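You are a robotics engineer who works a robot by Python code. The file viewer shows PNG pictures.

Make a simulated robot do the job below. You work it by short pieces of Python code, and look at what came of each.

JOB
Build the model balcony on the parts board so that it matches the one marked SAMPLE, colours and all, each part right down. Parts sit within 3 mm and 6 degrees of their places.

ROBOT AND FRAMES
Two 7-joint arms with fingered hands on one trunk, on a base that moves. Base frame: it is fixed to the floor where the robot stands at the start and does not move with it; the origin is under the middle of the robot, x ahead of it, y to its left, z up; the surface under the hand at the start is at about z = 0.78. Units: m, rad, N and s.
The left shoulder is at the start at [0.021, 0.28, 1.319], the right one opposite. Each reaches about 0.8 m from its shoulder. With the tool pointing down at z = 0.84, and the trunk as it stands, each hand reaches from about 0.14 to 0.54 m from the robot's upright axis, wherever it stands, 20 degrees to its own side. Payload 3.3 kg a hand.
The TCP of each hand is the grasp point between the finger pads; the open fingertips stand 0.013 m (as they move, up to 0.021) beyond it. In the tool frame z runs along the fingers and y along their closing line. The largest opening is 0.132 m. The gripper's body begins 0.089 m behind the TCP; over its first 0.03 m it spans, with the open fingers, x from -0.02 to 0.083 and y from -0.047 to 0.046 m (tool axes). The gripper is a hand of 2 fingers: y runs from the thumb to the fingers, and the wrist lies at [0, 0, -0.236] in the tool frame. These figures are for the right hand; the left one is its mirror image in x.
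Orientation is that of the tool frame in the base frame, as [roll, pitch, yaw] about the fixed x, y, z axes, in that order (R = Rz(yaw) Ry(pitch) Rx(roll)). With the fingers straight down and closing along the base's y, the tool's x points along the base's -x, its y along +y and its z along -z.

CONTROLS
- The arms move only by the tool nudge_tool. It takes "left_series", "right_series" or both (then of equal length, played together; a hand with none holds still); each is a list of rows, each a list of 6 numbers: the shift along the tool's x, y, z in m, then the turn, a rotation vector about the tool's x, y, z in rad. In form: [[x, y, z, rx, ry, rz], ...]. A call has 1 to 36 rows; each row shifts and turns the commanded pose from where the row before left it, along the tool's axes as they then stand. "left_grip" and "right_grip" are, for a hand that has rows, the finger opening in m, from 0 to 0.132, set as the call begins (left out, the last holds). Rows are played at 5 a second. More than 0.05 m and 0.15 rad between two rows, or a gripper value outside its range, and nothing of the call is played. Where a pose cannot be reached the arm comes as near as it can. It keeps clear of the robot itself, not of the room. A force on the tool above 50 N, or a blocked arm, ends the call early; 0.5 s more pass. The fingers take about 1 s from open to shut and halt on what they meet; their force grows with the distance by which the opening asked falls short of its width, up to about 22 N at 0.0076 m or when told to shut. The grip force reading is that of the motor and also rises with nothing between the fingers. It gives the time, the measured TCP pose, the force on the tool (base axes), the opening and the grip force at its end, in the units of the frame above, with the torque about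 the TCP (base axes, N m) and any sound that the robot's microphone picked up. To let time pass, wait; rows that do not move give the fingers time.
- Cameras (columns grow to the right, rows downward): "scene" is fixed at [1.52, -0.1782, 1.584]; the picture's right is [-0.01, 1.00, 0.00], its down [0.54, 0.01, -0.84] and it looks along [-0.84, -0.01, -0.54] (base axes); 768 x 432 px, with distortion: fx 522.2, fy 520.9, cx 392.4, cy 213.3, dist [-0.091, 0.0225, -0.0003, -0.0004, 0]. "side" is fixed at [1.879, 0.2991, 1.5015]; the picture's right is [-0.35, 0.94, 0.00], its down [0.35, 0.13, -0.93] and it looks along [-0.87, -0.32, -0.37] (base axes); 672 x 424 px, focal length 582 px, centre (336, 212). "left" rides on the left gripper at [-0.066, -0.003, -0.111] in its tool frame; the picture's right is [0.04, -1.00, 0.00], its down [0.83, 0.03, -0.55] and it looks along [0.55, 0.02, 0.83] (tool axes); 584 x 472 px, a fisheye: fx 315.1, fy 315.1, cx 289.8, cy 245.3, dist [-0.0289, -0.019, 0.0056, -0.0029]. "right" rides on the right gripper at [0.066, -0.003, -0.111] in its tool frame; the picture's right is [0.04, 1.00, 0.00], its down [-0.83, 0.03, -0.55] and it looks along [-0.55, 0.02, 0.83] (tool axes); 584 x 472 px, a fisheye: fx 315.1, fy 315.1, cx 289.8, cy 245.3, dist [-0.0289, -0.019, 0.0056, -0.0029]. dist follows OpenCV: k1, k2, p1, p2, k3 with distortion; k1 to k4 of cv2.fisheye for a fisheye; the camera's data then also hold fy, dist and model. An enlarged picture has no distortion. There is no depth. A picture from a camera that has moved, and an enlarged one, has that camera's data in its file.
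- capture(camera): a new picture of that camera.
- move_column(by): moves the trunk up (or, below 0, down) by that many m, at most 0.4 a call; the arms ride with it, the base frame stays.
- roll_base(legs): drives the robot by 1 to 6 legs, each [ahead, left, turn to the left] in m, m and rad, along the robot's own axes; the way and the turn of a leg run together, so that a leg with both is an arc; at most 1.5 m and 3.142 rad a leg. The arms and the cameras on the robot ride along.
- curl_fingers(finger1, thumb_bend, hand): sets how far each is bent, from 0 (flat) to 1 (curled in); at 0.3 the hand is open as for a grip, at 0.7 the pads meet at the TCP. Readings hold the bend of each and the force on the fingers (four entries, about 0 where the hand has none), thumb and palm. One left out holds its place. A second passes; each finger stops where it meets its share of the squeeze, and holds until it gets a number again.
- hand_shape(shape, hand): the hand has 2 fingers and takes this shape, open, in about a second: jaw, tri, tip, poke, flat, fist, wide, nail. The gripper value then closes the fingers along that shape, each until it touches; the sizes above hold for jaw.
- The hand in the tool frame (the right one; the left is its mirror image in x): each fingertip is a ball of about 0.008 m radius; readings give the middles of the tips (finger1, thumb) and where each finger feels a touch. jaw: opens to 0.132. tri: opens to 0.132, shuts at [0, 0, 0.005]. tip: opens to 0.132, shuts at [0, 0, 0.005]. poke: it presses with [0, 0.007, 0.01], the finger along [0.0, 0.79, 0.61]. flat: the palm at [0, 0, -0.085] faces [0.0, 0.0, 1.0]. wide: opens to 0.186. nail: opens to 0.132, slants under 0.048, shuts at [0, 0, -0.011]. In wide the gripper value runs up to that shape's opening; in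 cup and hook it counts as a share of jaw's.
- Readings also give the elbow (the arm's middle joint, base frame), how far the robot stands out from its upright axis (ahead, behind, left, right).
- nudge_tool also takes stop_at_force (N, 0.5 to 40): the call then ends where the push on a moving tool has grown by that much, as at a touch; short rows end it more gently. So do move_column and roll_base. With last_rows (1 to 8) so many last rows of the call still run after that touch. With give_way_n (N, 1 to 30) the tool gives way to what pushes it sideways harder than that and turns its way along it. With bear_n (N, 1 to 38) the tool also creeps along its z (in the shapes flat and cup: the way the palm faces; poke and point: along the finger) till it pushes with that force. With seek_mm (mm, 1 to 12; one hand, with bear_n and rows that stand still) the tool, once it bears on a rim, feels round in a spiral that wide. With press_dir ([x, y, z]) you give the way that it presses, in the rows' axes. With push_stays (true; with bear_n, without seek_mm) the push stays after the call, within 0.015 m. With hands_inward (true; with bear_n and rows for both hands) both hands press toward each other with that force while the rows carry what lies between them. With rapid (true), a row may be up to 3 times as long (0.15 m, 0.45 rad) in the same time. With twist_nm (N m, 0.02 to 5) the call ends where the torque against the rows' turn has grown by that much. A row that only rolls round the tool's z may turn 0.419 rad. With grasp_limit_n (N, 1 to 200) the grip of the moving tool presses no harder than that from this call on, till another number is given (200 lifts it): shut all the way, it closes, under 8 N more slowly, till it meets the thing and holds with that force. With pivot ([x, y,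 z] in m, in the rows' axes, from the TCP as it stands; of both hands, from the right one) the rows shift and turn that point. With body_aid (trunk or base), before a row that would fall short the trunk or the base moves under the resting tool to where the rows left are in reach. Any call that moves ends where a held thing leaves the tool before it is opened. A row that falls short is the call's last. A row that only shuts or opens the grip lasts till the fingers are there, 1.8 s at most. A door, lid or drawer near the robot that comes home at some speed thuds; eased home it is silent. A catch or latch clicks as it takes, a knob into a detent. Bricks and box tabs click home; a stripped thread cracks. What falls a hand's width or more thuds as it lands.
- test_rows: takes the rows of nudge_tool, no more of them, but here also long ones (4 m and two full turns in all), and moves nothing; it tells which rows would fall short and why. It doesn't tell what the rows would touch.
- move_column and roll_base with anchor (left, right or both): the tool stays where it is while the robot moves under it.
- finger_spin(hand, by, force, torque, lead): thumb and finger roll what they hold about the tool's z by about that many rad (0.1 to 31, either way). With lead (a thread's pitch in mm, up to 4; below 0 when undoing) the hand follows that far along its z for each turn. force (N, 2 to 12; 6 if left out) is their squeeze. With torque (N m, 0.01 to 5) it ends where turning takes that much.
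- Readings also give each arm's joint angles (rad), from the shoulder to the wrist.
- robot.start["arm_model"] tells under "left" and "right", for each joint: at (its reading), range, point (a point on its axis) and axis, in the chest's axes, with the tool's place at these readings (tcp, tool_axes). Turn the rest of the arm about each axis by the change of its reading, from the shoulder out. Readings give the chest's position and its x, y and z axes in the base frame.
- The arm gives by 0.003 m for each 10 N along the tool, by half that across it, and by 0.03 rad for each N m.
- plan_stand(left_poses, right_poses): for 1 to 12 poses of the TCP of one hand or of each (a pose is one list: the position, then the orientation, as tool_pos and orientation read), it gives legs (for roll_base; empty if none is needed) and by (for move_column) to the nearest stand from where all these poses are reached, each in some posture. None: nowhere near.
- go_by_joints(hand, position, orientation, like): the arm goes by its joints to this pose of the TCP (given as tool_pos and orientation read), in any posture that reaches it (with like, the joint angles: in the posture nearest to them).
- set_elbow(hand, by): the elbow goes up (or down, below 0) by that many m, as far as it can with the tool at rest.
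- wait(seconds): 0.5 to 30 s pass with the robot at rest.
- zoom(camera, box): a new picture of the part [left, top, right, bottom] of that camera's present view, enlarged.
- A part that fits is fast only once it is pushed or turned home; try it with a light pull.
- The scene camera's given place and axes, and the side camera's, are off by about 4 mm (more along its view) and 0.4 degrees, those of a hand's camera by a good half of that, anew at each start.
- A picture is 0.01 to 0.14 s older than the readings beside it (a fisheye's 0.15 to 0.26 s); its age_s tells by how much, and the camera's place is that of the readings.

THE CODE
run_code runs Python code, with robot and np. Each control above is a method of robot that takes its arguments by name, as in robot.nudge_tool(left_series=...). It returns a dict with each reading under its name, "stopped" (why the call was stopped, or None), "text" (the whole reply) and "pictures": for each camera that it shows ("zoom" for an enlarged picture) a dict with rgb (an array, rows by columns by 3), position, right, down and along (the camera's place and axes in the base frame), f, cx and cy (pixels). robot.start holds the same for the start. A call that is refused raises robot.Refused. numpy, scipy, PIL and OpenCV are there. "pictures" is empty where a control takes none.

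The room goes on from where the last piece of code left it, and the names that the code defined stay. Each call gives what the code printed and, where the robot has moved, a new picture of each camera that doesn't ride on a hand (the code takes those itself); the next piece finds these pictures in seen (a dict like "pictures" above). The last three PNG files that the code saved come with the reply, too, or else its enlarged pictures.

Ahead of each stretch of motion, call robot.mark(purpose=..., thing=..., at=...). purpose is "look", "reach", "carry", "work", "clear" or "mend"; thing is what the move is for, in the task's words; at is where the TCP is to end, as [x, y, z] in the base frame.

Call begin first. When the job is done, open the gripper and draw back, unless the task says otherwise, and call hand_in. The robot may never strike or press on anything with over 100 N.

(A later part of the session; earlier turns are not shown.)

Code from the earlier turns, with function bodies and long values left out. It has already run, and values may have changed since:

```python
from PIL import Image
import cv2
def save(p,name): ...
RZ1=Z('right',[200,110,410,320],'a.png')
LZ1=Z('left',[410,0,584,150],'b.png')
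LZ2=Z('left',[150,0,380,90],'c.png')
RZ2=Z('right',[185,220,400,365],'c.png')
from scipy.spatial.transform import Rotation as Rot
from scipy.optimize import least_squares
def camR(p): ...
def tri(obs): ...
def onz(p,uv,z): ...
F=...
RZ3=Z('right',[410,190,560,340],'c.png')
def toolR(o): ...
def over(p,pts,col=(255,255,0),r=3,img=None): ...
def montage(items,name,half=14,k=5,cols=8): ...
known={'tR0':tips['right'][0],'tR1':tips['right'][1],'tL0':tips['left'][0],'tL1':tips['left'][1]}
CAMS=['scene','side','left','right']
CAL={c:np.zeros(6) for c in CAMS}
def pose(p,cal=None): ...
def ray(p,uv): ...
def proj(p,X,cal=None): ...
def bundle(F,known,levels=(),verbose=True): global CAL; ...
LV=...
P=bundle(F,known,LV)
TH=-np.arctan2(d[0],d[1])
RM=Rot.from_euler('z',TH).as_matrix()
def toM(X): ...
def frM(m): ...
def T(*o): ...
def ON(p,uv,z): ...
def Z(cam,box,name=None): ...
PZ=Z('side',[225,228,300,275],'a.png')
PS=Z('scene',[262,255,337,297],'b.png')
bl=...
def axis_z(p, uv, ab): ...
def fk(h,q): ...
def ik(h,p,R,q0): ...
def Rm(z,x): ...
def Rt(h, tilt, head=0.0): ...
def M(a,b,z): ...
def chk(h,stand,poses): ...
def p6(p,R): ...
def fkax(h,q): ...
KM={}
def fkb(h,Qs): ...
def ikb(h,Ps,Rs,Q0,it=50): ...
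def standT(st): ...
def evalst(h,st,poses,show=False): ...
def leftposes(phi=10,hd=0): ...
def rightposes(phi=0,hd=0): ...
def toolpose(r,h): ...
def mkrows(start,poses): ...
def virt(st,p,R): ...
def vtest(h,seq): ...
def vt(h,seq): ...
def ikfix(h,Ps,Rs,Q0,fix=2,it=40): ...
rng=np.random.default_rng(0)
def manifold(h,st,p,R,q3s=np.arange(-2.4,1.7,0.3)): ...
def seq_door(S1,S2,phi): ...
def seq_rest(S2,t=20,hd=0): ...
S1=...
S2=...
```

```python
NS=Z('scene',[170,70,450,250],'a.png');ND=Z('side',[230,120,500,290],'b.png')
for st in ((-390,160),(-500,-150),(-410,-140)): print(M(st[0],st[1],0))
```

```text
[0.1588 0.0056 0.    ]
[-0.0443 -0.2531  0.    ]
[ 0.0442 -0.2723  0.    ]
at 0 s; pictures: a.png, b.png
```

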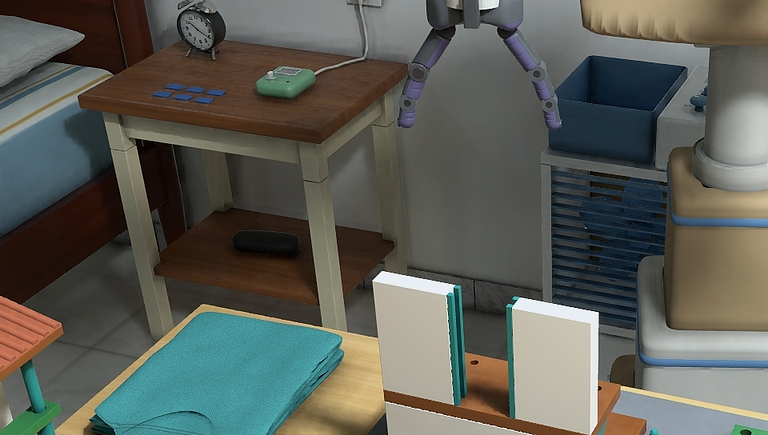

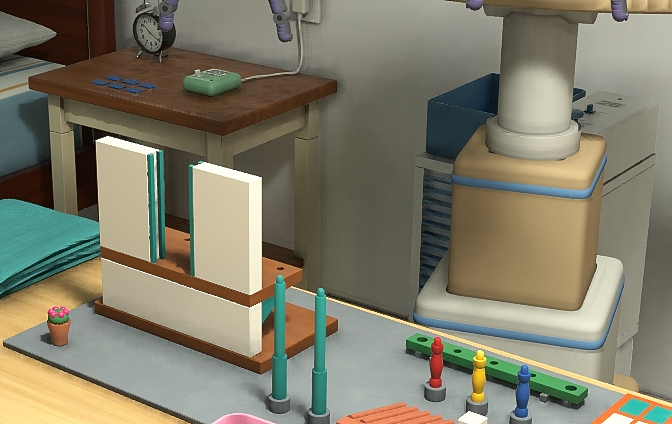

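```python
print('nightstand near corner',T((NS,(321,130)),(ND,(223,122))))
print('nightstand bed corner',T((NS,(79,95)),(ND,(29,76))))
print('nightstand wall corner',T((NS,(410,65)),(ND,(338,80))))
print('cabinet corner',T((NS,(542,150)),(ND,(414,152))))
print('blue box corner',T((NS,(545,92)),(ND,(428,99))))
```

```text
nightstand near corner (array([-979.4, -824.7,  627.1]), [1.7, 1.7])
nightstand bed corner (array([ -984. , -1402.7,   619.6]), [0.0, 0.0])
nightstand wall corner (array([-1379.9,  -831.6,   622.9]), [1.0, 1.0])
cabinet corner (array([-948.6, -348.1,  671.5]), [1.5, 1.5])
blue box corner (array([-1027.3,  -372.3,   748.6]), [2.3, 2.3])
at 0 s; pictures: none, as the robot has not moved
```

```python
HS=Z('side',[255,0,500,150],'a.png');HS2=Z('scene',[280,0,580,140],'b.png')
```

```text
at 0 s; pictures: a.png, b.png
```

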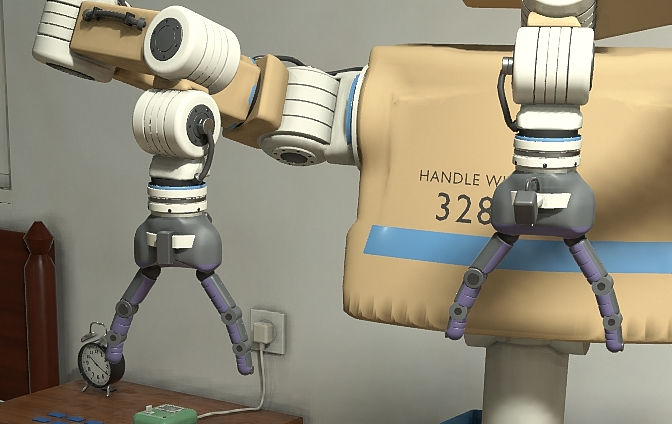

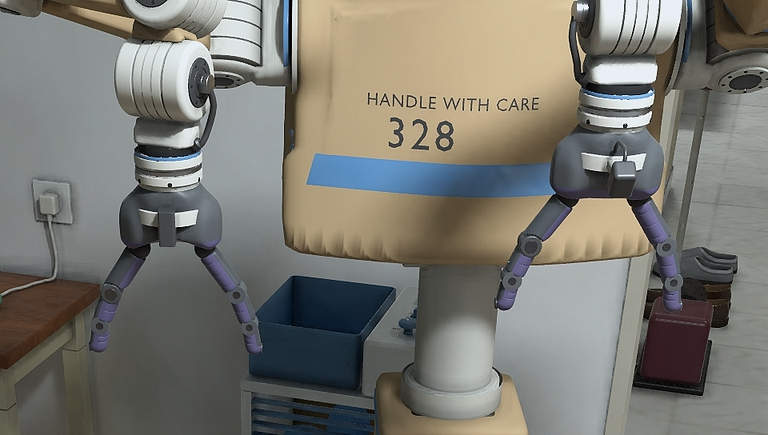

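```python
from scipy.spatial.transform import Slerp
ST={'r':robot.start}
def upd(r):
    ST['r']=r
    if r.get('stopped'): print('STOPPED:',r['stopped'])
    return r
def cur(h): return toolpose(ST['r'],h)
def dense(start,wps,rad=0.04):
    Ps=[start[0]]+[w[0] for w in wps];Rs=Rot.from_matrix([start[1]]+[w[1] for w in wps]);n=len(Ps)
    sl=Slerp(np.arange(n),Rs)
    def at(u):
        i=min(int(u),n-2);f=u-i;return Ps[i]*(1-f)+Ps[i+1]*f
    L=[max(np.linalg.norm(Ps[i+1]-Ps[i]),1e-6) for i in range(n-1)]
    out=[]
    for u in np.linspace(0,n-1,(n-1)*60+1):
        k=int(round(u));p=at(u);R=sl(u)
        if 0<k<n-1:
            rr=wps[k-1][2] if len(wps[k-1])>2 else rad
            f0=min(0.5,rr/L[k-1]);f1=min(0.5,rr/L[k])
            if k-f0<u<k+f1:
                t=0.5*(u-(k-f0))/f0 if u<k else 0.5+0.5*(u-k)/f1
                p=(1-t)**2*at(k-f0)+2*t*(1-t)*Ps[k]+t*t*at(k+f1)
                Ra=sl(k-f0+f0*t);Rb=sl(k+f1*t);R=Ra*Rot.from_rotvec((Ra.inv()*Rb).as_rotvec()*t)
        out.append((p,R))
    return out
def plan(start,wps,v=0.2,w=0.65,rad=0.04,ramp=0.6,n=None):
    D=dense(start,wps,rad);Ps=np.array([d[0] for d in D]);Rs=Rot.concatenate([d[1] for d in D])
    ds=np.maximum(np.linalg.norm(np.diff(Ps,axis=0),axis=1)/v,(Rs[:-1].inv()*Rs[1:]).magnitude()/w)+1e-9
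    s=np.concatenate([[0],np.cumsum(ds)]);Tt=s[-1]
    if n is None: n=max(2,int(np.ceil((Tt+min(ramp,Tt+0.2))/0.2)))
    tt=np.linspace(0,n*0.2,400);rp=min(ramp,n*0.1)
    vel=np.sin(np.pi/2*np.clip(np.minimum(tt,tt[-1]-tt)/rp,0,1))**2;c=np.cumsum(vel);c=c/c[-1]*Tt
    sk=np.clip(np.interp(np.arange(1,n+1)*0.2,tt,c),0,Tt);sk[-1]=Tt
    Rk=Slerp(s,Rs)(sk).as_matrix()
    return [(np.array([np.interp(x,s,Ps[:,j]) for j in range(3)]),R) for x,R in zip(sk,Rk)]
# outline of the hand as balls (tool frame of the right hand; the left is mirrored in x)
def handballs(h,opening):
    t=opening/2+0.008;B=[]
    for sg in(1,-1):
        base=np.array([0.030,-0.095]);dj=np.array([t+0.001,-0.0145]);d=np.linalg.norm(dj-base);l1,l2=0.056,0.0354
        x=(d*d+l1*l1-l2*l2)/(2*d);y=np.sqrt(max(l1*l1-x*x,0));e=(dj-base)/d;kn=base+e*x+np.array([e[1],-e[0]])*y
        for a,b,r in((base,kn,0.0115),(kn,dj,0.0105),(dj,np.array([t,0.005]),0.0085)):
            for f in np.linspace(0,1,5): q=a+(b-a)*f;B.append([0,sg*q[0],q[1],r])
    for y in(-0.024,0,0.024):
        for z in(-0.111,-0.128): B.append([0,y,z,0.024])
    for z in(-0.15,-0.175,-0.2): B.append([0,0,z,0.034])
    B.append([0,0,-0.236,0.052])
    for x in(0.03,0.05,0.07): B.append([x,0,-0.115,0.016])
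    B=np.array(B)
    if h=='left': B[:,0]*=-1
    return B
BOX={'board':([-150,-400,760],[400,580,786]),'base':([-63,-125,786],[86,125,803]),'deck':([-15,-110,863],[77,110,877]),'wallA':([57,-110,803],[77,-26,1003]),'wallB':([57,26,803],[77,110,1003]),'walllow':([57,-110,803],[77,110,877]),
'post1':([115,178,786],[130,193,935]),'post2':([115,228,786],[130,243,935]),'red':([-5,288,786],[9,302,856]),'yellow':([-5,338,786],[9,352,856]),'blue':([-5,388,786],[9,402,856]),
'rail':([-84,219,786],[-62,422,806]),'door':([-103,458,786],[21,523,803]),'roofF':([63,293,786],[120,529,820]),'roofB':([120,293,786],[172,529,834]),'chim':([114,400,786],[135,421,856]),'tub':([195,190,780],[480,480,870]),'cloth':([-130,-400,780],[120,-225,815]),'ring':([-56,-99,803],[-28,-71,810])}
def clear(h,poses,opening,skip=(),top=4):
    B=handballs(h,opening);res={}
    for p,R in poses:
        X=toM(p+B[:,:3]@R.T)*1000
        for k,(lo,hi) in BOX.items():
            if k in skip: continue
            d=(np.linalg.norm(np.maximum(np.maximum(np.array(lo)-X,X-np.array(hi)),0),axis=1)-B[:,3]*1000).min()
            res[k]=min(res.get(k,1e9),d)
    return [(k,round(float(v),1)) for k,v in sorted(res.items(),key=lambda kv:kv[1])[:top]]
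def show(h,r=None):
    r=r or ST['r'];p,R=toolpose(r,h)
    print(h,'t',r['clock'],'M',np.round(toM(p)*1000,1),'z',np.round(R[:,2]@RM,3),'y',np.round(R[:,1]@RM,3),'F',r[h+'_ft_force'],'w',r[h+'_gripper_width'],'gf',r[h+'_grasp_force'],'q',r[h+'_joint angles'])
def err(h,goal):
    p,R=cur(h);print('err mm',np.round((p-goal[0])@RM*1000,2),'deg',np.round(np.degrees(Rot.from_matrix(R@goal[1].T).as_rotvec()@RM),2))
def leg_to(st):
    x,y,th=ST['r']['robot x, y, heading'];g=M(st[0],st[1],0);tg=TH+np.radians(st[2]);dt=tg-th
    d=Rot.from_euler('z',-th).apply([g[0]-x,g[1]-y,0])[:2]
    if abs(dt)>1e-4:
        A=np.array([[np.sin(dt),-(1-np.cos(dt))],[1-np.cos(dt),np.sin(dt)]])/dt;d=np.linalg.solve(A,d)
    return [float(d[0]),float(d[1]),float(dt)]
S1=(-392,160,0,1220)
Rpot=Rt('right',12,45);Rring=Rt('right',12,7)
print(vt('right',[(S1,M(130,-170,1000),Rpot),(S1,M(156,-100,815),Rpot),(S1,M(150,-170,850),Rpot),(S1,M(-42,-170,870),Rring),(S1,M(-42,-85,835),Rring)]))
print(clear('right',[(M(156,-100,817),Rpot)],0.045),clear('right',[(M(-42,-85,834),Rring)],0.045))
print(leg_to(S1))
```

```text
every row is in reach
[('wallA', 15.7), ('board', 17.6), ('walllow', 24.4), ('deck', 24.6)] [('ring', 16.5), ('base', 17.6), ('deck', 20.0), ('board', 34.6)]
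[0.154080363913575, 0.030125150399202244, -0.32562115634826133]
at 0 s; pictures: scene, side
```

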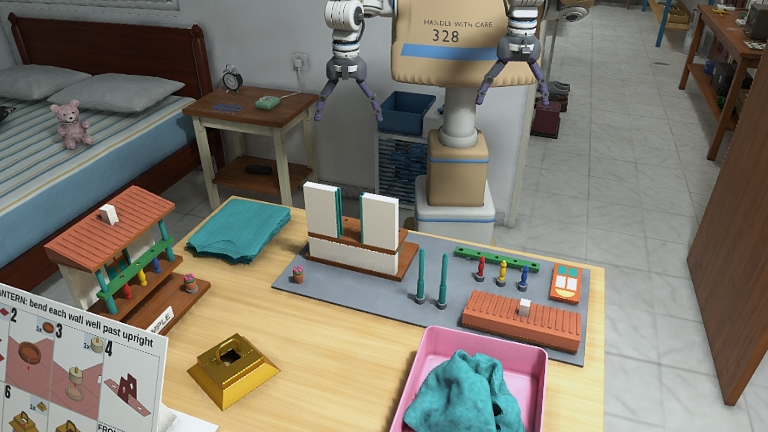

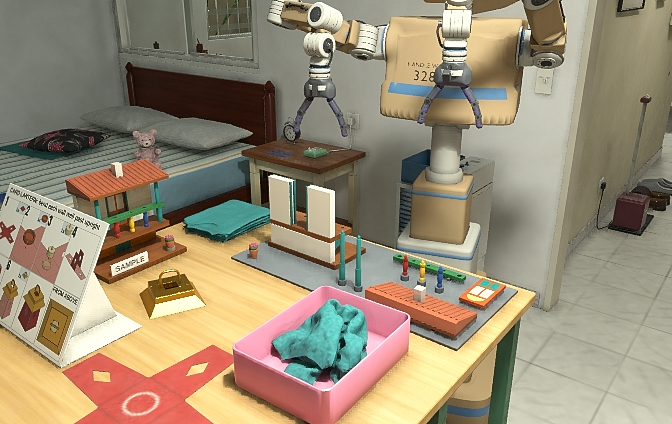

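```python
robot.mark(purpose='reach',thing='flower pot',at=[float(v) for v in M(156,-100,817)])
r=upd(robot.roll_base(legs=[leg_to(S1)]));print(r['text'])
if not r['stopped']:
    r=upd(robot.move_column(by=-0.10));print(r['text'])
x,y,th=r['robot x, y, heading'];print(toM([x,y,0]),np.degrees(th-TH));show('left');show('right')
def cap(cam,name=None):
    p=robot.capture(camera=cam)['pictures'][cam];p['cam']=cam
    if name: save(p,name)
    return p
cap('right','a.png');cap('left','b.png')
```

```text
clock: 2.2
left_tool_pos: [0.558, -0.0563, 1.1703]
left_orientation: [3.14, 0.001, 2.814]
left_ft_force: [-0.2, -0.7, -0.3]
left_torque: [-0.01, 0.02, 0.0]
left_gripper_width: 0.1318
left_grasp_force: 0.1
left_shape: jaw
left_bend: [0.3, 0.3]
left_finger forces: [0.0, 0.0, 0.0, 0.0, 0.1, 0.0]
left_fingertips: [[0.0002, 0.0741, 0.0048], [-0.0001, -0.0746, 0.0063]]
left_joint angles: [2.269, -0.133, -2.103, 1.316, -1.15, 0.82, -1.71]
left_elbow: [0.4609, 0.1296, 1.4923]
right_tool_pos: [0.3941, -0.3979, 1.1045]
right_orientation: [-3.14, -0.002, 2.811]
right_ft_force: [0.1, -0.6, -0.2]
right_torque: [-0.01, -0.01, -0.02]
right_gripper_width: 0.1318
right_grasp_force: 0.0
right_shape: jaw
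right_bend: [0.3, 0.3]
right_finger forces: [0.0, 0.1, 0.0, 0.0, 0.0, 0.0]
right_fingertips: [[-0.0001, 0.074, 0.0049], [0.0001, -0.0747, 0.0046]]
right_joint angles: [2.068, 0.798, -1.911, 1.955, -1.457, 0.328, 1.119]
right_elbow: [0.2159, -0.5122, 1.4132]
trunk travel left (down, up): [-0.6, 0.161]
robot x, y, heading: [0.1552, 0.006, -0.323]
stands out: [0.491, 0.306, 0.352, 0.525]
chest position: [0.1585, 0.0181, 1.3205]
chest axes: [[0.9466, -0.3224, -0.0025], [0.3223, 0.9466, -0.0098], [0.0055, 0.0085, 0.9999]]
clock: 4.0
left_tool_pos: [0.5552, -0.0577, 1.0703]
left_orientation: [3.14, 0.001, 2.814]
left_ft_force: [0.8, -0.5, 0.2]
left_torque: [0.0, -0.02, -0.02]
left_gripper_width: 0.1318
left_grasp_force: 0.1
left_shape: jaw
left_bend: [0.3, 0.3]
left_finger forces: [0.1, 0.1, 0.0, 0.0, 0.0, 0.1]
left_fingertips: [[0.0002, 0.0741, 0.0048], [-0.0001, -0.0746, 0.0063]]
left_joint angles: [2.276, -0.117, -2.066, 1.332, -1.187, 0.794, -1.714]
left_elbow: [0.4684, 0.133, 1.3916]
right_tool_pos: [0.3935, -0.399, 1.0069]
right_orientation: [-3.14, 0.0, 2.813]
right_ft_force: [0.5, -0.3, 0.2]
right_torque: [-0.03, 0.04, 0.01]
right_gripper_width: 0.1318
right_grasp_force: 0.0
right_shape: jaw
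right_bend: [0.3, 0.3]
right_finger forces: [0.0, 0.0, 0.0, 0.0, 0.0, 0.0]
right_fingertips: [[-0.0001, 0.074, 0.0049], [0.0001, -0.0747, 0.0046]]
right_joint angles: [2.087, 0.805, -1.906, 1.976, -1.459, 0.328, 1.133]
right_elbow: [0.2143, -0.5136, 1.3149]
trunk travel left (down, up): [-0.5, 0.261]
robot x, y, heading: [0.155, 0.0061, -0.323]
stands out: [0.49, 0.306, 0.35, 0.527]
chest position: [0.1612, 0.0157, 1.2194]
chest axes: [[0.9465, -0.3223, -0.0168], [0.3222, 0.9466, -0.0097], [0.0191, 0.0038, 0.9998]]
[-0.3938  0.1592  0.    ] 0.09288541668621436
left t 4.0 M [   5.9  226.4 1070.3] z [ 0.001  0.002 -1.   ] y [0.003 1.    0.002] F [0.8, -0.5, 0.2] w 0.1318 gf 0.1 q [2.276, -0.117, -2.066, 1.332, -1.187, 0.794, -1.714]
right t 4.0 M [ -38.5 -148.7 1006.9] z [-0.    -0.002 -1.   ] y [ 0.004  1.    -0.002] F [0.5, -0.3, 0.2] w 0.1318 gf 0.0 q [2.087, 0.805, -1.906, 1.976, -1.459, 0.328, 1.133]
at 4 s; pictures: scene, side, a.png, b.png
```

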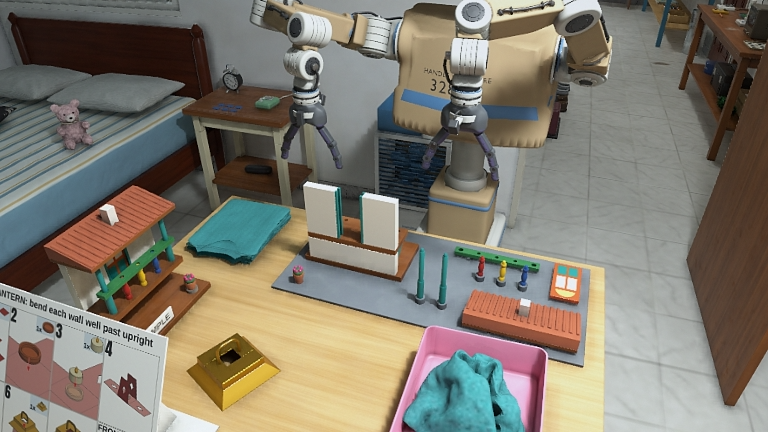

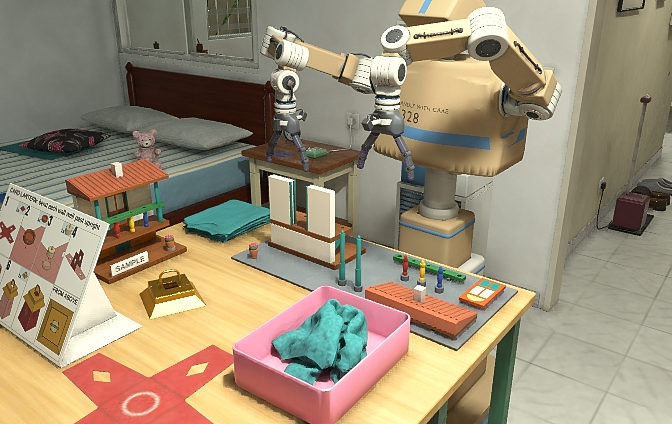

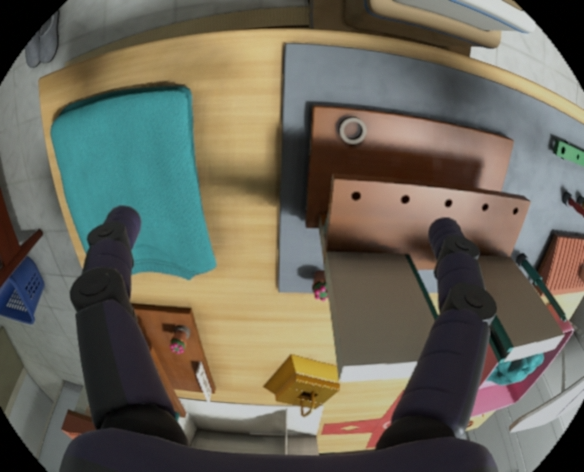

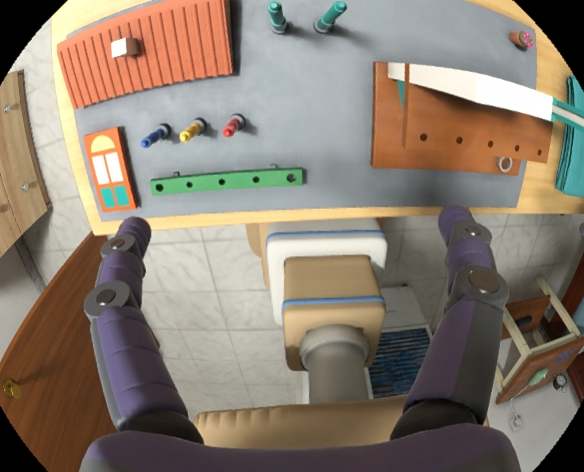

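```python
RZ4=Z('right',[310,100,530,290],'a.png')
LZ3=Z('left',[80,90,310,220],'b.png')
LZ4=Z('left',[400,20,560,180],'c.png')
for p in (RZ4,LZ3,LZ4):
    print(p['f'],{k:np.round(proj(p,X),1).tolist() for k,X in P.items() if np.all(proj(p,X)>0) and np.all(proj(p,X)<584) and k[0]!='t'})
```

```text
545.8 {'E': [510.2, 327.4], 'F': [475.2, 188.3], 'H5': [453.9, 354.8], 'H2': [173.8, 345.5], 'H1': [79.9, 342.4], 'H3': [267.7, 348.6], 'H4': [360.6, 351.8], 'ring': [79.2, 217.7], 'rf_tr': [555.0, 550.2]}
588.3 {'rh1': [545.9, 390.6], 'rh2': [478.8, 393.2], 'rh3': [412.2, 395.9], 'rh4': [346.1, 398.6], 'rh5': [280.0, 401.0], 'bR': [418.2, 295.9], 'bY': [325.0, 300.5], 'bB': [232.8, 304.5], 'd1': [226.5, 441.9], 'd2': [138.9, 445.1], 'd3': [51.5, 258.0], 'd4': [156.7, 253.2], 'c1': [132.4, 35.3], 'c2': [89.3, 38.0]}
303.6 {'C': [177.9, 429.7], 'D': [161.6, 477.1], 'E': [55.0, 551.5], 'F': [17.3, 574.1], 'H5': [77.7, 535.1], 'H2': [223.4, 528.7], 'H1': [272.4, 526.6], 'H3': [174.4, 530.9], 'H4': [126.1, 532.9], 'ring': [196.2, 552.0], 'brd': [381.1, 259.2]}
at 4 s; pictures: a.png, b.png, c.png
```

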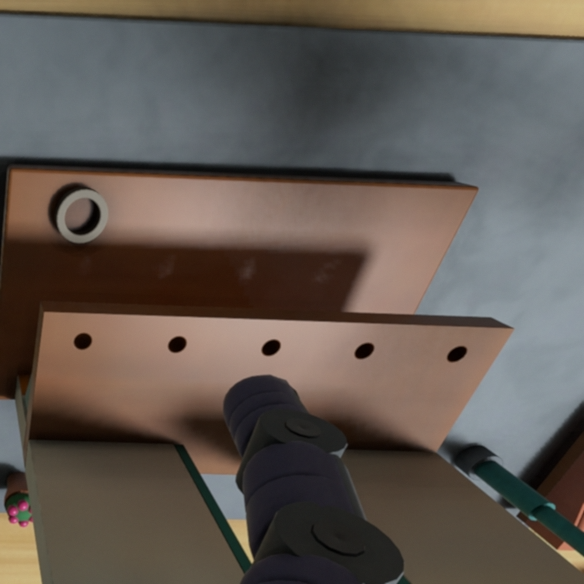

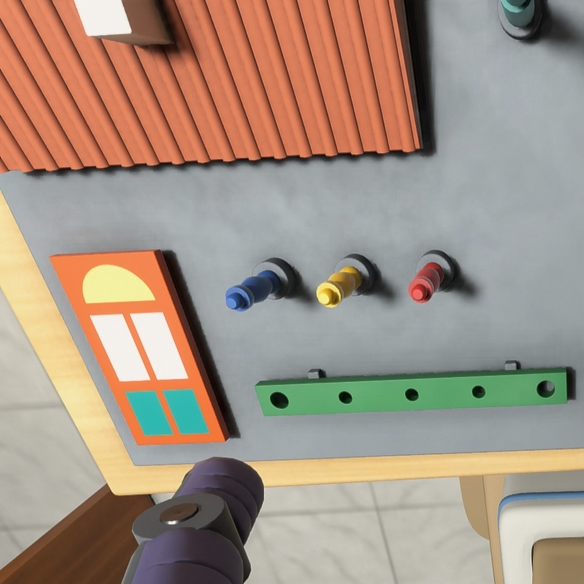

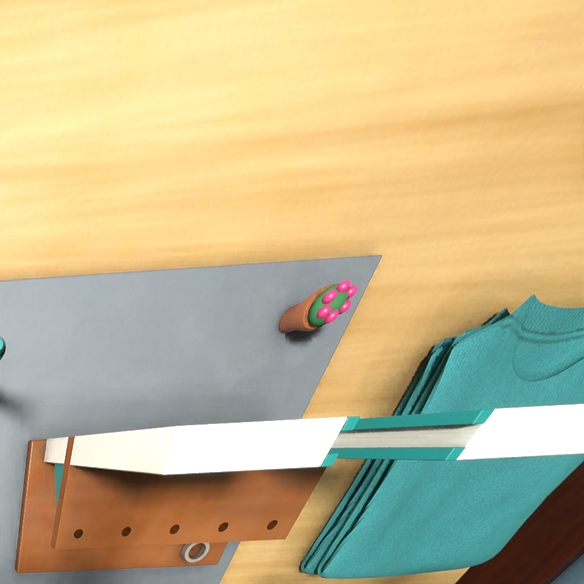

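```python
def blob(p,uv,rad=12,dark=True):
    g=p['rgb'].astype(float).max(2);u,v=int(round(uv[0])),int(round(uv[1]))
    w=g[max(v-rad,0):v+rad+1,max(u-rad,0):u+rad+1]
    bg=np.median(np.concatenate([w[0],w[-1],w[:,0],w[:,-1]]));fg=np.percentile(w,8)
    m=(w<fg+0.62*(bg-fg)).astype(np.uint8)
    n,lab,st,ce=cv2.connectedComponentsWithStats(m)
    if n<2: return None
    c=np.array([min(u,rad),min(v,rad)]);k=1+np.argmin([np.linalg.norm(ce[i]-c)+(0 if st[i,4]>8 else 99) for i in range(1,n)])
    hull=cv2.convexHull(np.argwhere(lab==k)[:,::-1].astype(np.int32));mm=cv2.moments(hull)
    if mm['m00']==0: return None
    return (mm['m10']/mm['m00']+max(u-rad,0),mm['m01']/mm['m00']+max(v-rad,0))
new=[]
for p,ks,rad in((RZ4,['H1','H2','H3','H4','H5'],16),(LZ3,['rh2','rh3','rh4','rh5'],14),(LZ4,['H1','H2','H3','H4','H5'],10)):
    for k in ks: new.append((k,p,blob(p,proj(p,P[k]),rad)))
new+=[('ring',RZ4,(82,215.5)),('ring',LZ4,(196,551.5)),('bR',LZ3,(418,294)),('bY',LZ3,(324.5,298.5)),('bB',LZ3,(232,302.5)),('d1',LZ3,(225,440.5)),('d2',LZ3,(137.5,443)),('d3',LZ3,(50.5,255.5)),('d4',LZ3,(155.5,250.5)),('brd',LZ4,(381,255.5)),('C',LZ4,(176,427.5)),('D',LZ4,(163,474.5)),('E',RZ4,(514,327))]
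montage([(k+p['cam'],p,uv) for k,p,uv in new],'a.png')
FL=Z('left',[90,190,180,280]);FL2=Z('left',[415,180,505,270]);FR=Z('right',[75,180,165,270]);FR2=Z('right',[405,190,495,280])
def tipsW(h,r=None):
    r=r or ST['r'];p,R=toolpose(r,h);return [p+R@np.array(t) for t in r[h+'_fingertips']]
def ballover(p,Xs,rad=0.008,img=None):
    im=(p['rgb'] if img is None else img).copy()
    for X in Xs:
        o,R=pose(p);d=X-o;D=np.linalg.norm(d);d/=D;e1=np.cross(d,[0,0,1.]);e1/=np.linalg.norm(e1);e2=np.cross(d,e1)
        rr=rad/np.sqrt(1-(rad/D)**2)
        for t in np.linspace(0,2*np.pi,40):
            u=proj(p,X+rr*(np.cos(t)*e1+np.sin(t)*e2))
            if np.all(np.abs(u)<3000): cv2.circle(im,(int(round(u[0])),int(round(u[1]))),1,(255,255,0),-1)
    return im
Image.fromarray(np.vstack([np.hstack([ballover(FL,tipsW('left')),ballover(FL2,tipsW('left'))]),np.hstack([ballover(FR,tipsW('right')),ballover(FR2,tipsW('right'))])])).save('b.png')
```

```text
at 4 s; pictures: a.png, b.png
```

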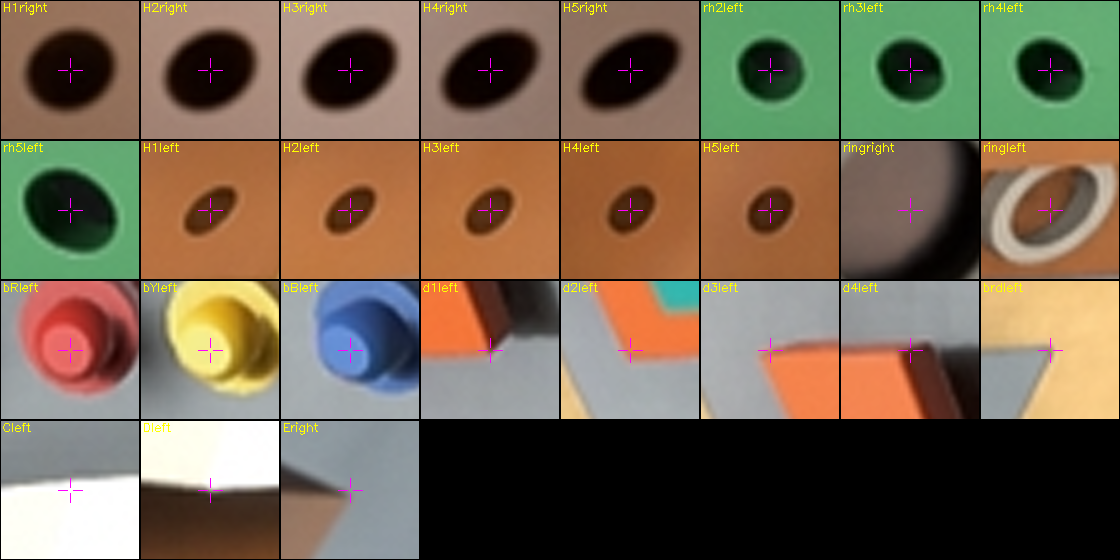

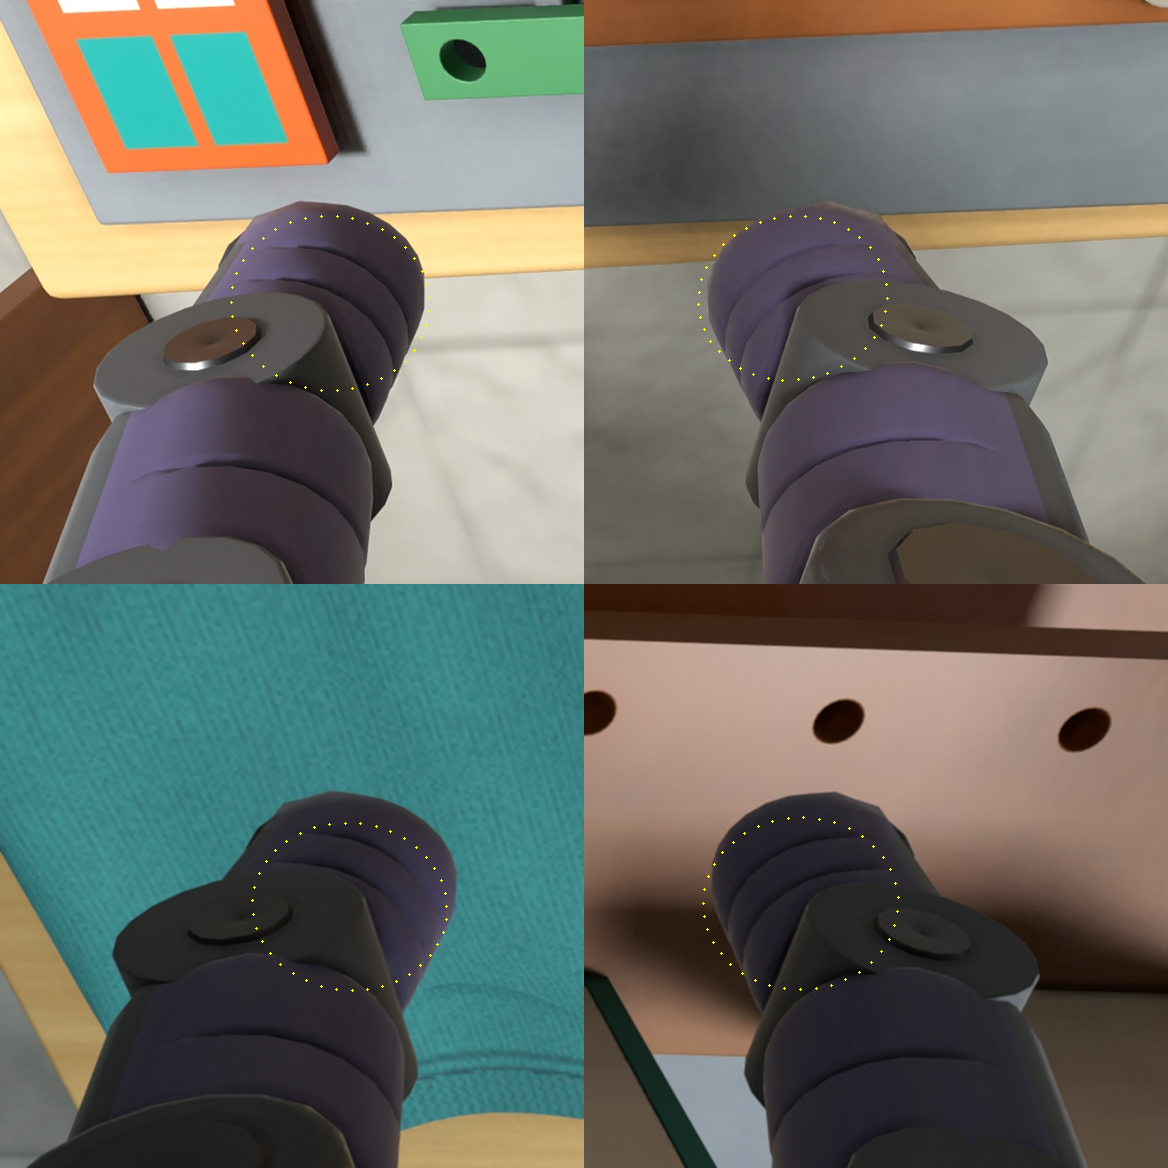

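```python
fix={('bR','left'):(416.8,294.3),('bY','left'):(323.3,298.7),('bB','left'):(231.2,303),('d1','left'):(224,441.5),('d2','left'):(136.5,444.7),('d3','left'):(49,255.5),('d4','left'):(154,250),('brd','left'):(381,254.7),('C','left'):(175.5,426),('E','right'):(513.5,328),('ring','left'):(195.7,552)}
for k,p,uv in new: F[k].append((p,fix.get((k,p['cam']),uv)))
for p in (RZ1,RZ2,RZ3,LZ1,LZ2): p['stop']=0.0
for p in (RZ4,LZ3,LZ4,FL,FL2,FR,FR2): p['stop']=4.0
TIPOBS=[]
for p,h,off in((FL,'left',(-4,-9)),(FL2,'left',(8,-7)),(FR,'right',(8,-24)),(FR2,'right',(8,-21))):
    for X in tipsW(h):
        u=proj(p,X)
        if np.all(u>0) and np.all(u<584): TIPOBS.append((p,X,u+off))
F['E']=[o for o in F['E'] if o[0] is not LZ1]
NU={}
def Z(cam,box,name=None):
    p=robot.zoom(camera=cam,box=[int(round(b)) for b in box])['pictures']['zoom'];p['cam']=cam;p['stop']=ST['r']['clock']
    if name: save(p,name)
    return p
def pose(p,cal=None,nu=None):
    cal=CAL if cal is None else cal;nu=NU if nu is None else nu
    R=p.get('_R')
    if R is None: R=p['_R']=camR(p)
    c=cal[p['cam']];o=np.array(p['position'])+R@c[:3];Rr=R@Rot.from_rotvec(c[3:]).as_matrix()
    n=nu.get((p['cam'],p.get('stop')))
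    if n is not None: o=o+n[:3];Rr=Rot.from_rotvec(n[3:]).as_matrix()@Rr
    return o,Rr
def bundle(verbose=True):
    global CAL,NU,P
    keys=list(F);X0=np.array([P[k] if k in P else tri(F[k])[0] for k in keys])
    pics={};ob=[]
    for i,k in enumerate(keys):
        for p,uv in F[k]:
            j=pics.setdefault(id(p),(len(pics),p))[0];ob.append((i,j,uv[0],uv[1],1.5 if k in known else p.get('sig',0.8)))
    pl=[p for j,p in sorted(pics.values(),key=lambda t:t[0])];ob=np.array(ob);I=ob[:,0].astype(int);J=ob[:,1].astype(int)
    fs=np.array([[p['f'],p['cx'],p['cy']] for p in pl])
    nk=sorted({(p['cam'],p['stop']) for p in pl if p['cam'] in('left','right')});n0=24+6*len(nk)
    def unpack(x): return {c:x[6*i:6*i+6] for i,c in enumerate(CAMS)},{k:x[24+6*i:30+6*i] for i,k in enumerate(nk)},x[n0:].reshape(-1,3)
    def res(x):
        cal,nu,X=unpack(x);r=[]
        for c in CAMS:
            s=1 if c in('scene','side') else 0.55
            r+=[cal[c][:3]/(np.array([.004,.004,.006])*s),cal[c][3:]/(np.radians(.4)*s)]
        for k in nk: r+=[nu[k][:3]/0.0003,nu[k][3:]/0.001]
        ps=[pose(p,cal,nu) for p in pl];os_=np.array([a for a,b in ps]);Rs=np.array([b for a,b in ps])
        q=np.einsum('ni,nij->nj',X[I]-os_[J],Rs[J]);u=q[:,:2]/q[:,2:]*fs[J,:1]+fs[J,1:]
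        r.append(((u-ob[:,2:4])/ob[:,4:]).ravel())
        for k in known: r.append((X[keys.index(k)]-known[k])/0.0007)
        for p,Xt,uv in TIPOBS:
            o,R=pose(p,cal,{});q=(Xt-o)@R;r.append((q[:2]/q[2]*p['f']+[p['cx'],p['cy']]-uv)/5)
        for g in LV:
            zs=np.array([X[keys.index(k),2] for k in g]);r.append((zs-zs.mean())/0.0002)
        return np.concatenate(r)
    x0=np.concatenate([CAL[c] for c in CAMS]+[NU.get(k,np.zeros(6)) for k in nk]+[X0.ravel()])
    s=least_squares(res,x0,loss='soft_l1',f_scale=2,x_scale=0.001,max_nfev=15)
    CAL,NU,X=unpack(s.x);P=dict(zip(keys,X))
    for c in CAMS: print(c,CAL[c][:3]*1000,np.degrees(CAL[c][3:]))
    for k in nk: print(k,np.round(NU[k][:3]*1000,2),np.round(NU[k][3:]*1000,2))
    if verbose:
        for k in keys: print(k,np.round(toM(P[k])*1000,1),[round(float(np.linalg.norm(proj(p,P[k])-uv)),1) for p,uv in F[k]])
bundle()
print([T((PS,a),(PZ,b))[0] for a,b in bl],np.mean([T((PS,a),(PZ,b))[0] for a,b in bl],0))
```

```text
scene [ 1.7118 -0.6955 -4.0532] [-0.5275 -0.3397 -0.4475]
side [ 3.7544  0.838  -5.4655] [-0.0442  0.0997  0.0996]
left [-0.3307 -0.2936  1.2775] [ 0.0697 -0.0617 -0.1217]
right [ 0.5419 -0.9899  1.9457] [-0.0268  0.0124 -0.1067]
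('left', 0.0) [ 0.25  0.02 -0.04] [ 0.45 -0.88  0.58]
('left', 4.0) [-0.13 -0.04  0.14] [-0.2   0.79 -0.48]
('right', 0.0) [-0.25  0.22 -0.18] [0.6  0.6  0.19]
('right', 4.0) [ 0.09 -0.1  -0.05] [-0.52 -0.18  0.05]
A [  77.9 -109.2 1003.4] [0.5, 0.8, 0.4]
B [  58.7 -109.4 1003.4] [0.9, 0.4, 0.8]
C [  77.2  110.2 1003.3] [1.6, 1.0, 1.5, 1.7, 1.8]
D [  57.7  110.  1003.3] [1.2, 0.8, 0.9, 0.3, 0.8]
E [-13.6 109.6 877.5] [0.5, 0.5, 1.2, 0.9]
F [-62.  124.5 803.3] [1.0, 0.3, 0.5, 2.1]
H5 [  0.8  90.7 877.4] [1.9, 0.5, 0.6, 0.5, 0.3, 0.5]
H2 [  1.1 -44.7 877.4] [0.3, 0.3, 0.2, 0.4, 0.2, 0.5]
H1 [  1.2 -89.7 877.4] [0.1, 0.4, 0.2, 0.5]
H3 [  1.    0.4 877.5] [0.0, 0.3, 0.2, 0.4]
H4 [  0.9  45.4 877.5] [0.4, 0.4, 0.2, 0.1]
ring [-41.1 -84.7 811.1] [0.9, 0.3, 0.3, 1.0]
P1 [122.8 185.6 935.3] [0.5, 0.7, 0.8, 1.3]
P2 [122.5 235.6 935.3] [0.8, 0.9, 0.3]
rh1 [-72.7 230.3 805.8] [0.0, 0.5, 0.7, 0.5]
rh2 [-72.8 275.3 805.8] [0.2, 0.4, 0.8, 0.8, 0.3]
rh3 [-72.9 320.4 805.8] [0.3, 0.1, 0.9, 0.5, 0.4]
rh4 [-73.  365.4 805.8] [0.2, 1.1, 0.3, 0.3]
rh5 [-73.  410.6 805.7] [0.0, 0.6, 0.5, 0.6, 0.4]
bR [  2.2 295.3 856.1] [0.4, 0.2, 0.6, 0.5]
bY [  2.  345.3 856.2] [0.3, 0.7, 0.4, 0.2]
bB [  1.9 395.3 856.1] [0.9, 0.3, 0.5, 1.1, 0.5]
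d1 [-103.   459.   803.4] [0.7, 1.5, 1.8, 0.2, 0.9]
d2 [-103.   522.4  803.5] [0.7, 2.4, 0.5, 1.6, 0.5]
d3 [ 21.4 522.5 803.4] [0.6, 0.6, 1.1, 0.6]
d4 [ 21.5 458.5 803.4] [0.3, 0.2, 0.9, 1.1]
c1 [114.6 401.4 856.1] [0.4, 0.4]
c2 [114.5 420.3 856.1] [0.6, 0.7]
c3 [134.5 420.8 856.2] [0.7, 0.7]
c4 [134.4 401.1 856.1] [0.6, 0.7]
rf_bl [171.1 529.5 796.7] [0.0, 0.0]
rf_tl [171.2 529.  831.8] [0.7, 0.7]
rf_tr [172.5 293.5 832.6] [0.4, 0.5]
brd [ 192.3 -153.4  787. ] [0.2, 0.6, 1.3, 0.9]
tR0 [-124.8   -3.6 1098.7] [0.9, 0.5]
tR1 [ -77.8 -144.  1098.8] [1.0, 0.8]
tL0 [-201.5  367.2 1163.7] [0.8, 1.5]
tL1 [-154.1  226.5 1162.9] [1.3, 1.7]
[array([166.2, -97.4, 827.5]), array([160.1, -91.4, 826.3]), array([151.6, -92.5, 826.7]), array([ 162.3, -105.5,  826.7]), array([ 153.3, -107. ,  826.2]), array([ 148.9, -100.1,  826.6])] [157.0667 -98.9833 826.6667]
at 4 s; pictures: none, as the robot has not moved
```

```python
d=P['H5']-P['H1']+P['rh5']-P['rh1']+P['C']-P['A']; TH=-np.arctan2(d[0],d[1]); print(np.degrees(TH))
O=np.array([P['H3'][0],P['H3'][1],0]); RM=Rot.from_euler('z',TH).as_matrix()
PM={k:np.round(toM(v)*1000,1) for k,v in P.items()}
potc=np.mean([T((PS,a),(PZ,b))[0] for a,b in bl],0);print(potc,PM['ring'],PM['d1'],PM['d3'])
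def go(h,wps,grip=None,v=0.2,w=0.65,rad=0.04,hold=0,test=True,start=None,dry=False,opening=None,skip=(),n=None,**kw):
    st=start or cur(h);poses=plan(st,wps,v,w,rad,n=n);rows=mkrows(st,poses)+[[0.0]*6]*hold
    op=opening if opening is not None else (grip if grip is not None else ST['r'][h+'_gripper_width'])
    print(len(rows),'rows; clear',clear(h,poses,op,skip))
    if test:
        t=robot.test_rows(**{h+'_series':rows})['text'].split('\n')[0]
        if 'every row' not in t: print(t);return None
    if dry: return poses
    a={h+'_series':rows}
    if grip is not None: a[h+'_grip']=grip
    r=upd(robot.nudge_tool(**a,**kw));show(h);err(h,wps[-1]);return r
def at(p): return [round(float(v),4) for v in p]
Rpot=Rt('right',12,45);Rring=Rt('right',12,7)
# ball middles 3 mm under the rim of the pot
ppot=M(potc[0],potc[1],812.5)-Rpot[:,2]*0.005
wps=[(M(20,-190,1000),Rt('right',4,12),0.06),(M(140,-150,925),Rpot,0.05),(ppot-Rpot[:,2]*0.04,Rpot)]
poses=go('right',wps,grip=0.044,dry=True)
print(clear('right',poses[:5],0.132))
```

```text
-18.463466266579548
[155.85   -99.7333 826.6667] [-42.3 -85.  811.1] [-102.9  458.8  803.4] [ 21.7 522.1 803.4]
12 rows; clear [('wallA', 0.8), ('deck', 25.2), ('walllow', 25.2), ('base', 56.3)]
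[('wallA', 19.5), ('deck', 87.6), ('walllow', 91.7), ('wallB', 127.6)]
at 4 s; pictures: scene, side
```

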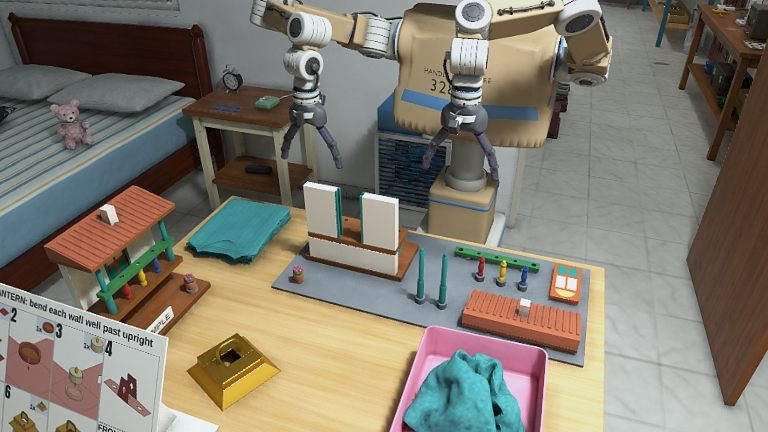

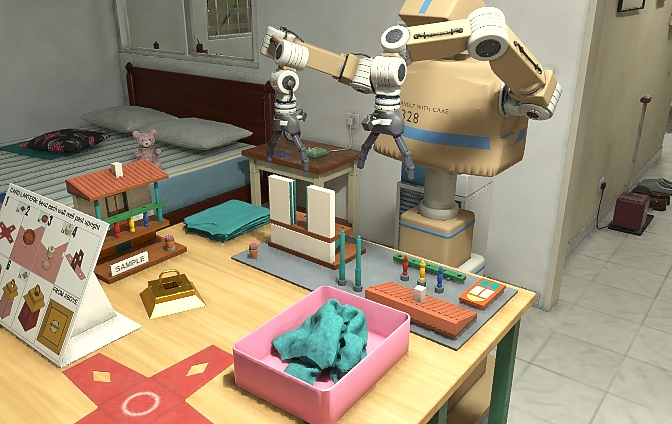

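```python
wps=[(M(30,-205,1005),Rt('right',4,12),0.06),(M(158,-180,945),Rpot,0.05),(ppot-Rpot[:,2]*0.04,Rpot)]
poses=go('right',wps,grip=0.044,dry=True)
c1=clear('right',poses[:6],0.132);c2=clear('right',poses,0.044);print(c1,c2)
if min(c1[0][1],c2[0][1])>12:
    robot.mark(purpose='reach',thing='flower pot',at=at(ppot))
    go('right',wps,grip=0.044,test=False)
    V1=Z('right',[190,150,390,350],'a.png');V2=Z('scene',[235,215,363,307],'b.png')
    Image.fromarray(ballover(V1,tipsW('right'),img=over(V1,[M(*potc)]))).save('a.png')
    Image.fromarray(ballover(V2,tipsW('right'),img=over(V2,[M(*potc)]))).save('b.png')
    print(ST['r']['right_fingertips'])
```

```text
12 rows; clear [('wallA', 12.4), ('deck', 25.2), ('walllow', 25.2), ('base', 56.3)]
[('wallA', 7.1), ('deck', 84.4), ('walllow', 84.4), ('wallB', 129.7)] [('wallA', 12.4), ('deck', 25.2), ('walllow', 25.2), ('base', 56.3)]
at 4 s; pictures: scene, side
```

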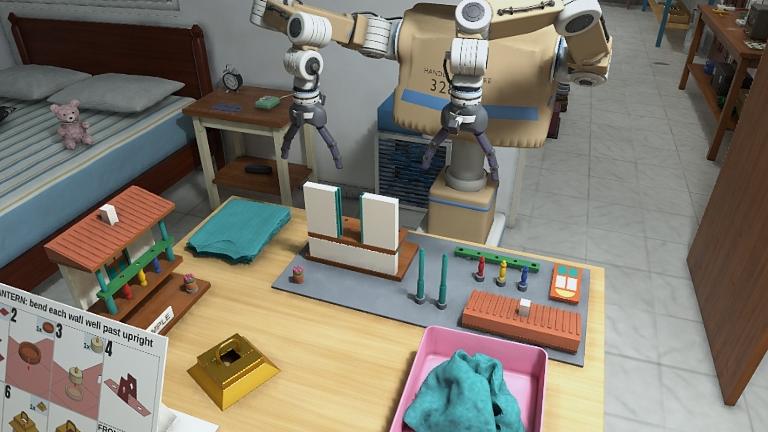

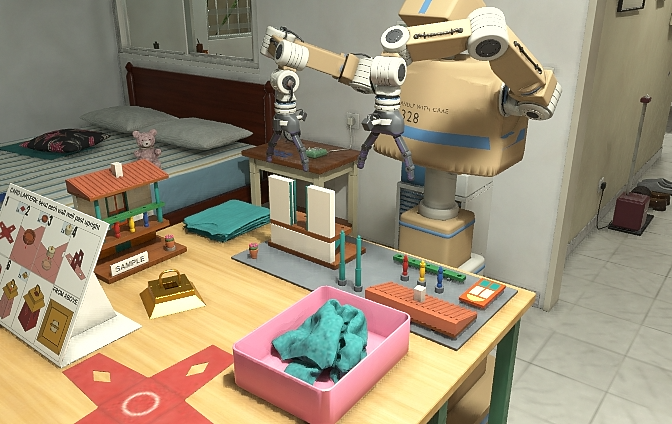

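```python
wps=[(M(35,-220,1005),Rt('right',4,12),0.06),(M(165,-190,940),Rpot,0.05),(ppot-Rpot[:,2]*0.04,Rpot)]
poses=go('right',wps,grip=0.044,dry=True)
c1=clear('right',poses[:5],0.132);c2=clear('right',poses,0.044);print(c1,c2)
if min(c1[0][1],c2[0][1])>12:
    robot.mark(purpose='reach',thing='flower pot',at=at(ppot))
    go('right',wps,grip=0.044,test=False)
    V1=Z('right',[190,150,390,350],'a.png');V2=Z('scene',[235,215,363,307],'b.png')
    Image.fromarray(ballover(V1,tipsW('right'),img=over(V1,[M(*potc)]))).save('a.png')
    Image.fromarray(ballover(V2,tipsW('right'),img=over(V2,[M(*potc)]))).save('b.png')
    print(ST['r']['right_fingertips'])
```

```text
13 rows; clear [('wallA', 12.4), ('deck', 25.2), ('walllow', 25.2), ('base', 56.3)]
[('wallA', 26.4), ('deck', 104.5), ('walllow', 106.0), ('wallB', 129.9)] [('wallA', 12.4), ('deck', 25.2), ('walllow', 25.2), ('base', 56.3)]
13 rows; clear [('wallA', 12.4), ('deck', 25.2), ('walllow', 25.2), ('base', 56.3)]
right t 7.6 M [ 149.5 -105.8  854.6] z [ 0.15   0.149 -0.977] y [-0.709  0.706 -0.002] F [0.5, -0.3, -0.7] w 0.0436 gf 0.1 q [1.641, 0.351, -2.161, 0.922, -0.89, 0.403, -0.059]
err mm [ 0.31  0.52 -1.92] deg [ 0.08 -0.21  0.12]
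[[0.0003, 0.0292, 0.0045], [-0.0003, -0.0301, 0.0044]]
at 8 s; pictures: scene, side, a.png, b.png
```

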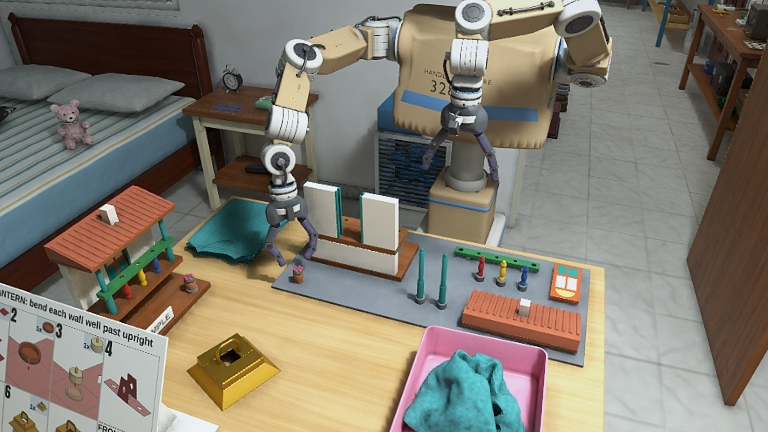

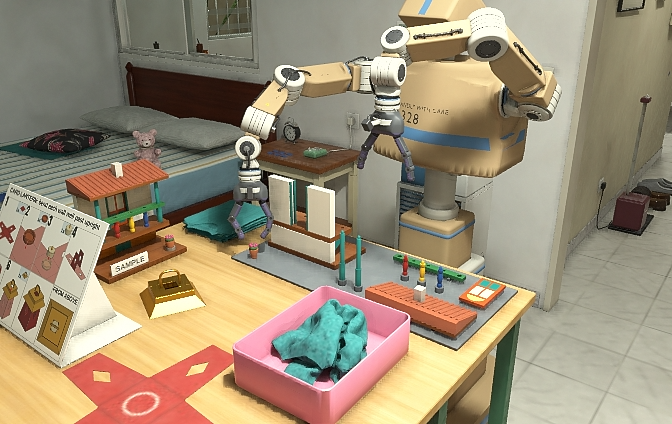

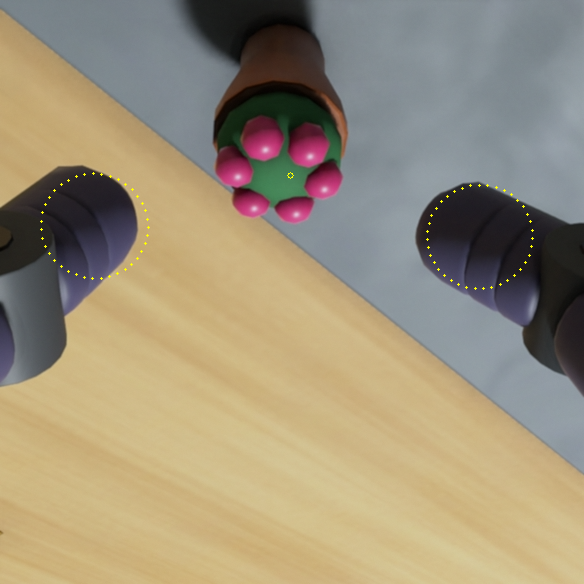

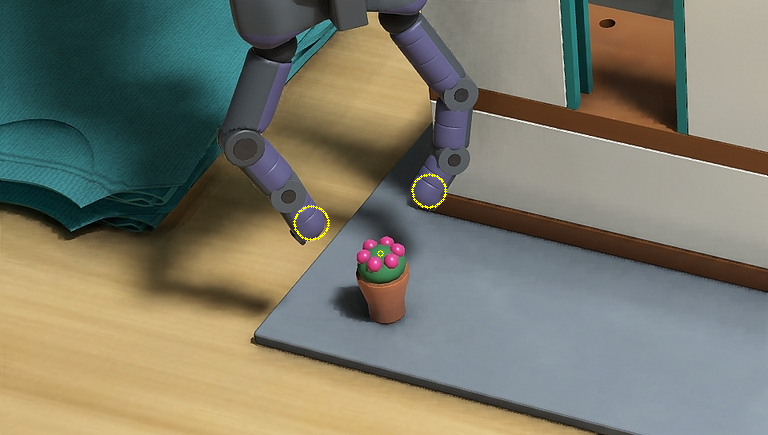

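```python
def camintool(p,h):
    tp,tR=cur(h);return np.round((np.array(p['position'])-tp)@tR*1000,2),np.round(camR(p).T@tR,4)
print(camintool(V1,'right'),V1['age_s'])
rr=robot.zoom(camera='right',box=[190,150,390,350]);print(rr.keys());V3=rr['pictures']['zoom'];V3['cam']='right'
print(camintool(V3,'right'),V3['age_s'],V3['f'],rr['text'])
Image.fromarray(ballover(V3,tipsW('right'),img=over(V3,[M(*potc)]))).save('a.png')
V4=Z('side',[200,170,312,270]);Image.fromarray(ballover(V4,tipsW('right'))).save('b.png')
```

```text
(array([  66.62,   -3.05, -110.68]), array([[ 0.0403,  0.9992,  0.0009],
       [-0.833 ,  0.0341, -0.5522],
       [-0.5518,  0.0215,  0.8337]])) 0.223
dict_keys(['stopped', 'text', '2.69 times; it has an f, cx and cy of its own', 'pictures'])
(array([  66.62,   -3.05, -110.68]), array([[ 0.0403,  0.9992,  0.0009],
       [-0.833 ,  0.0341, -0.5522],
       [-0.5518,  0.0215,  0.8337]])) 0.223 847.7 2.69 times; it has an f, cx and cy of its own
at 8 s; pictures: a.png, b.png
```

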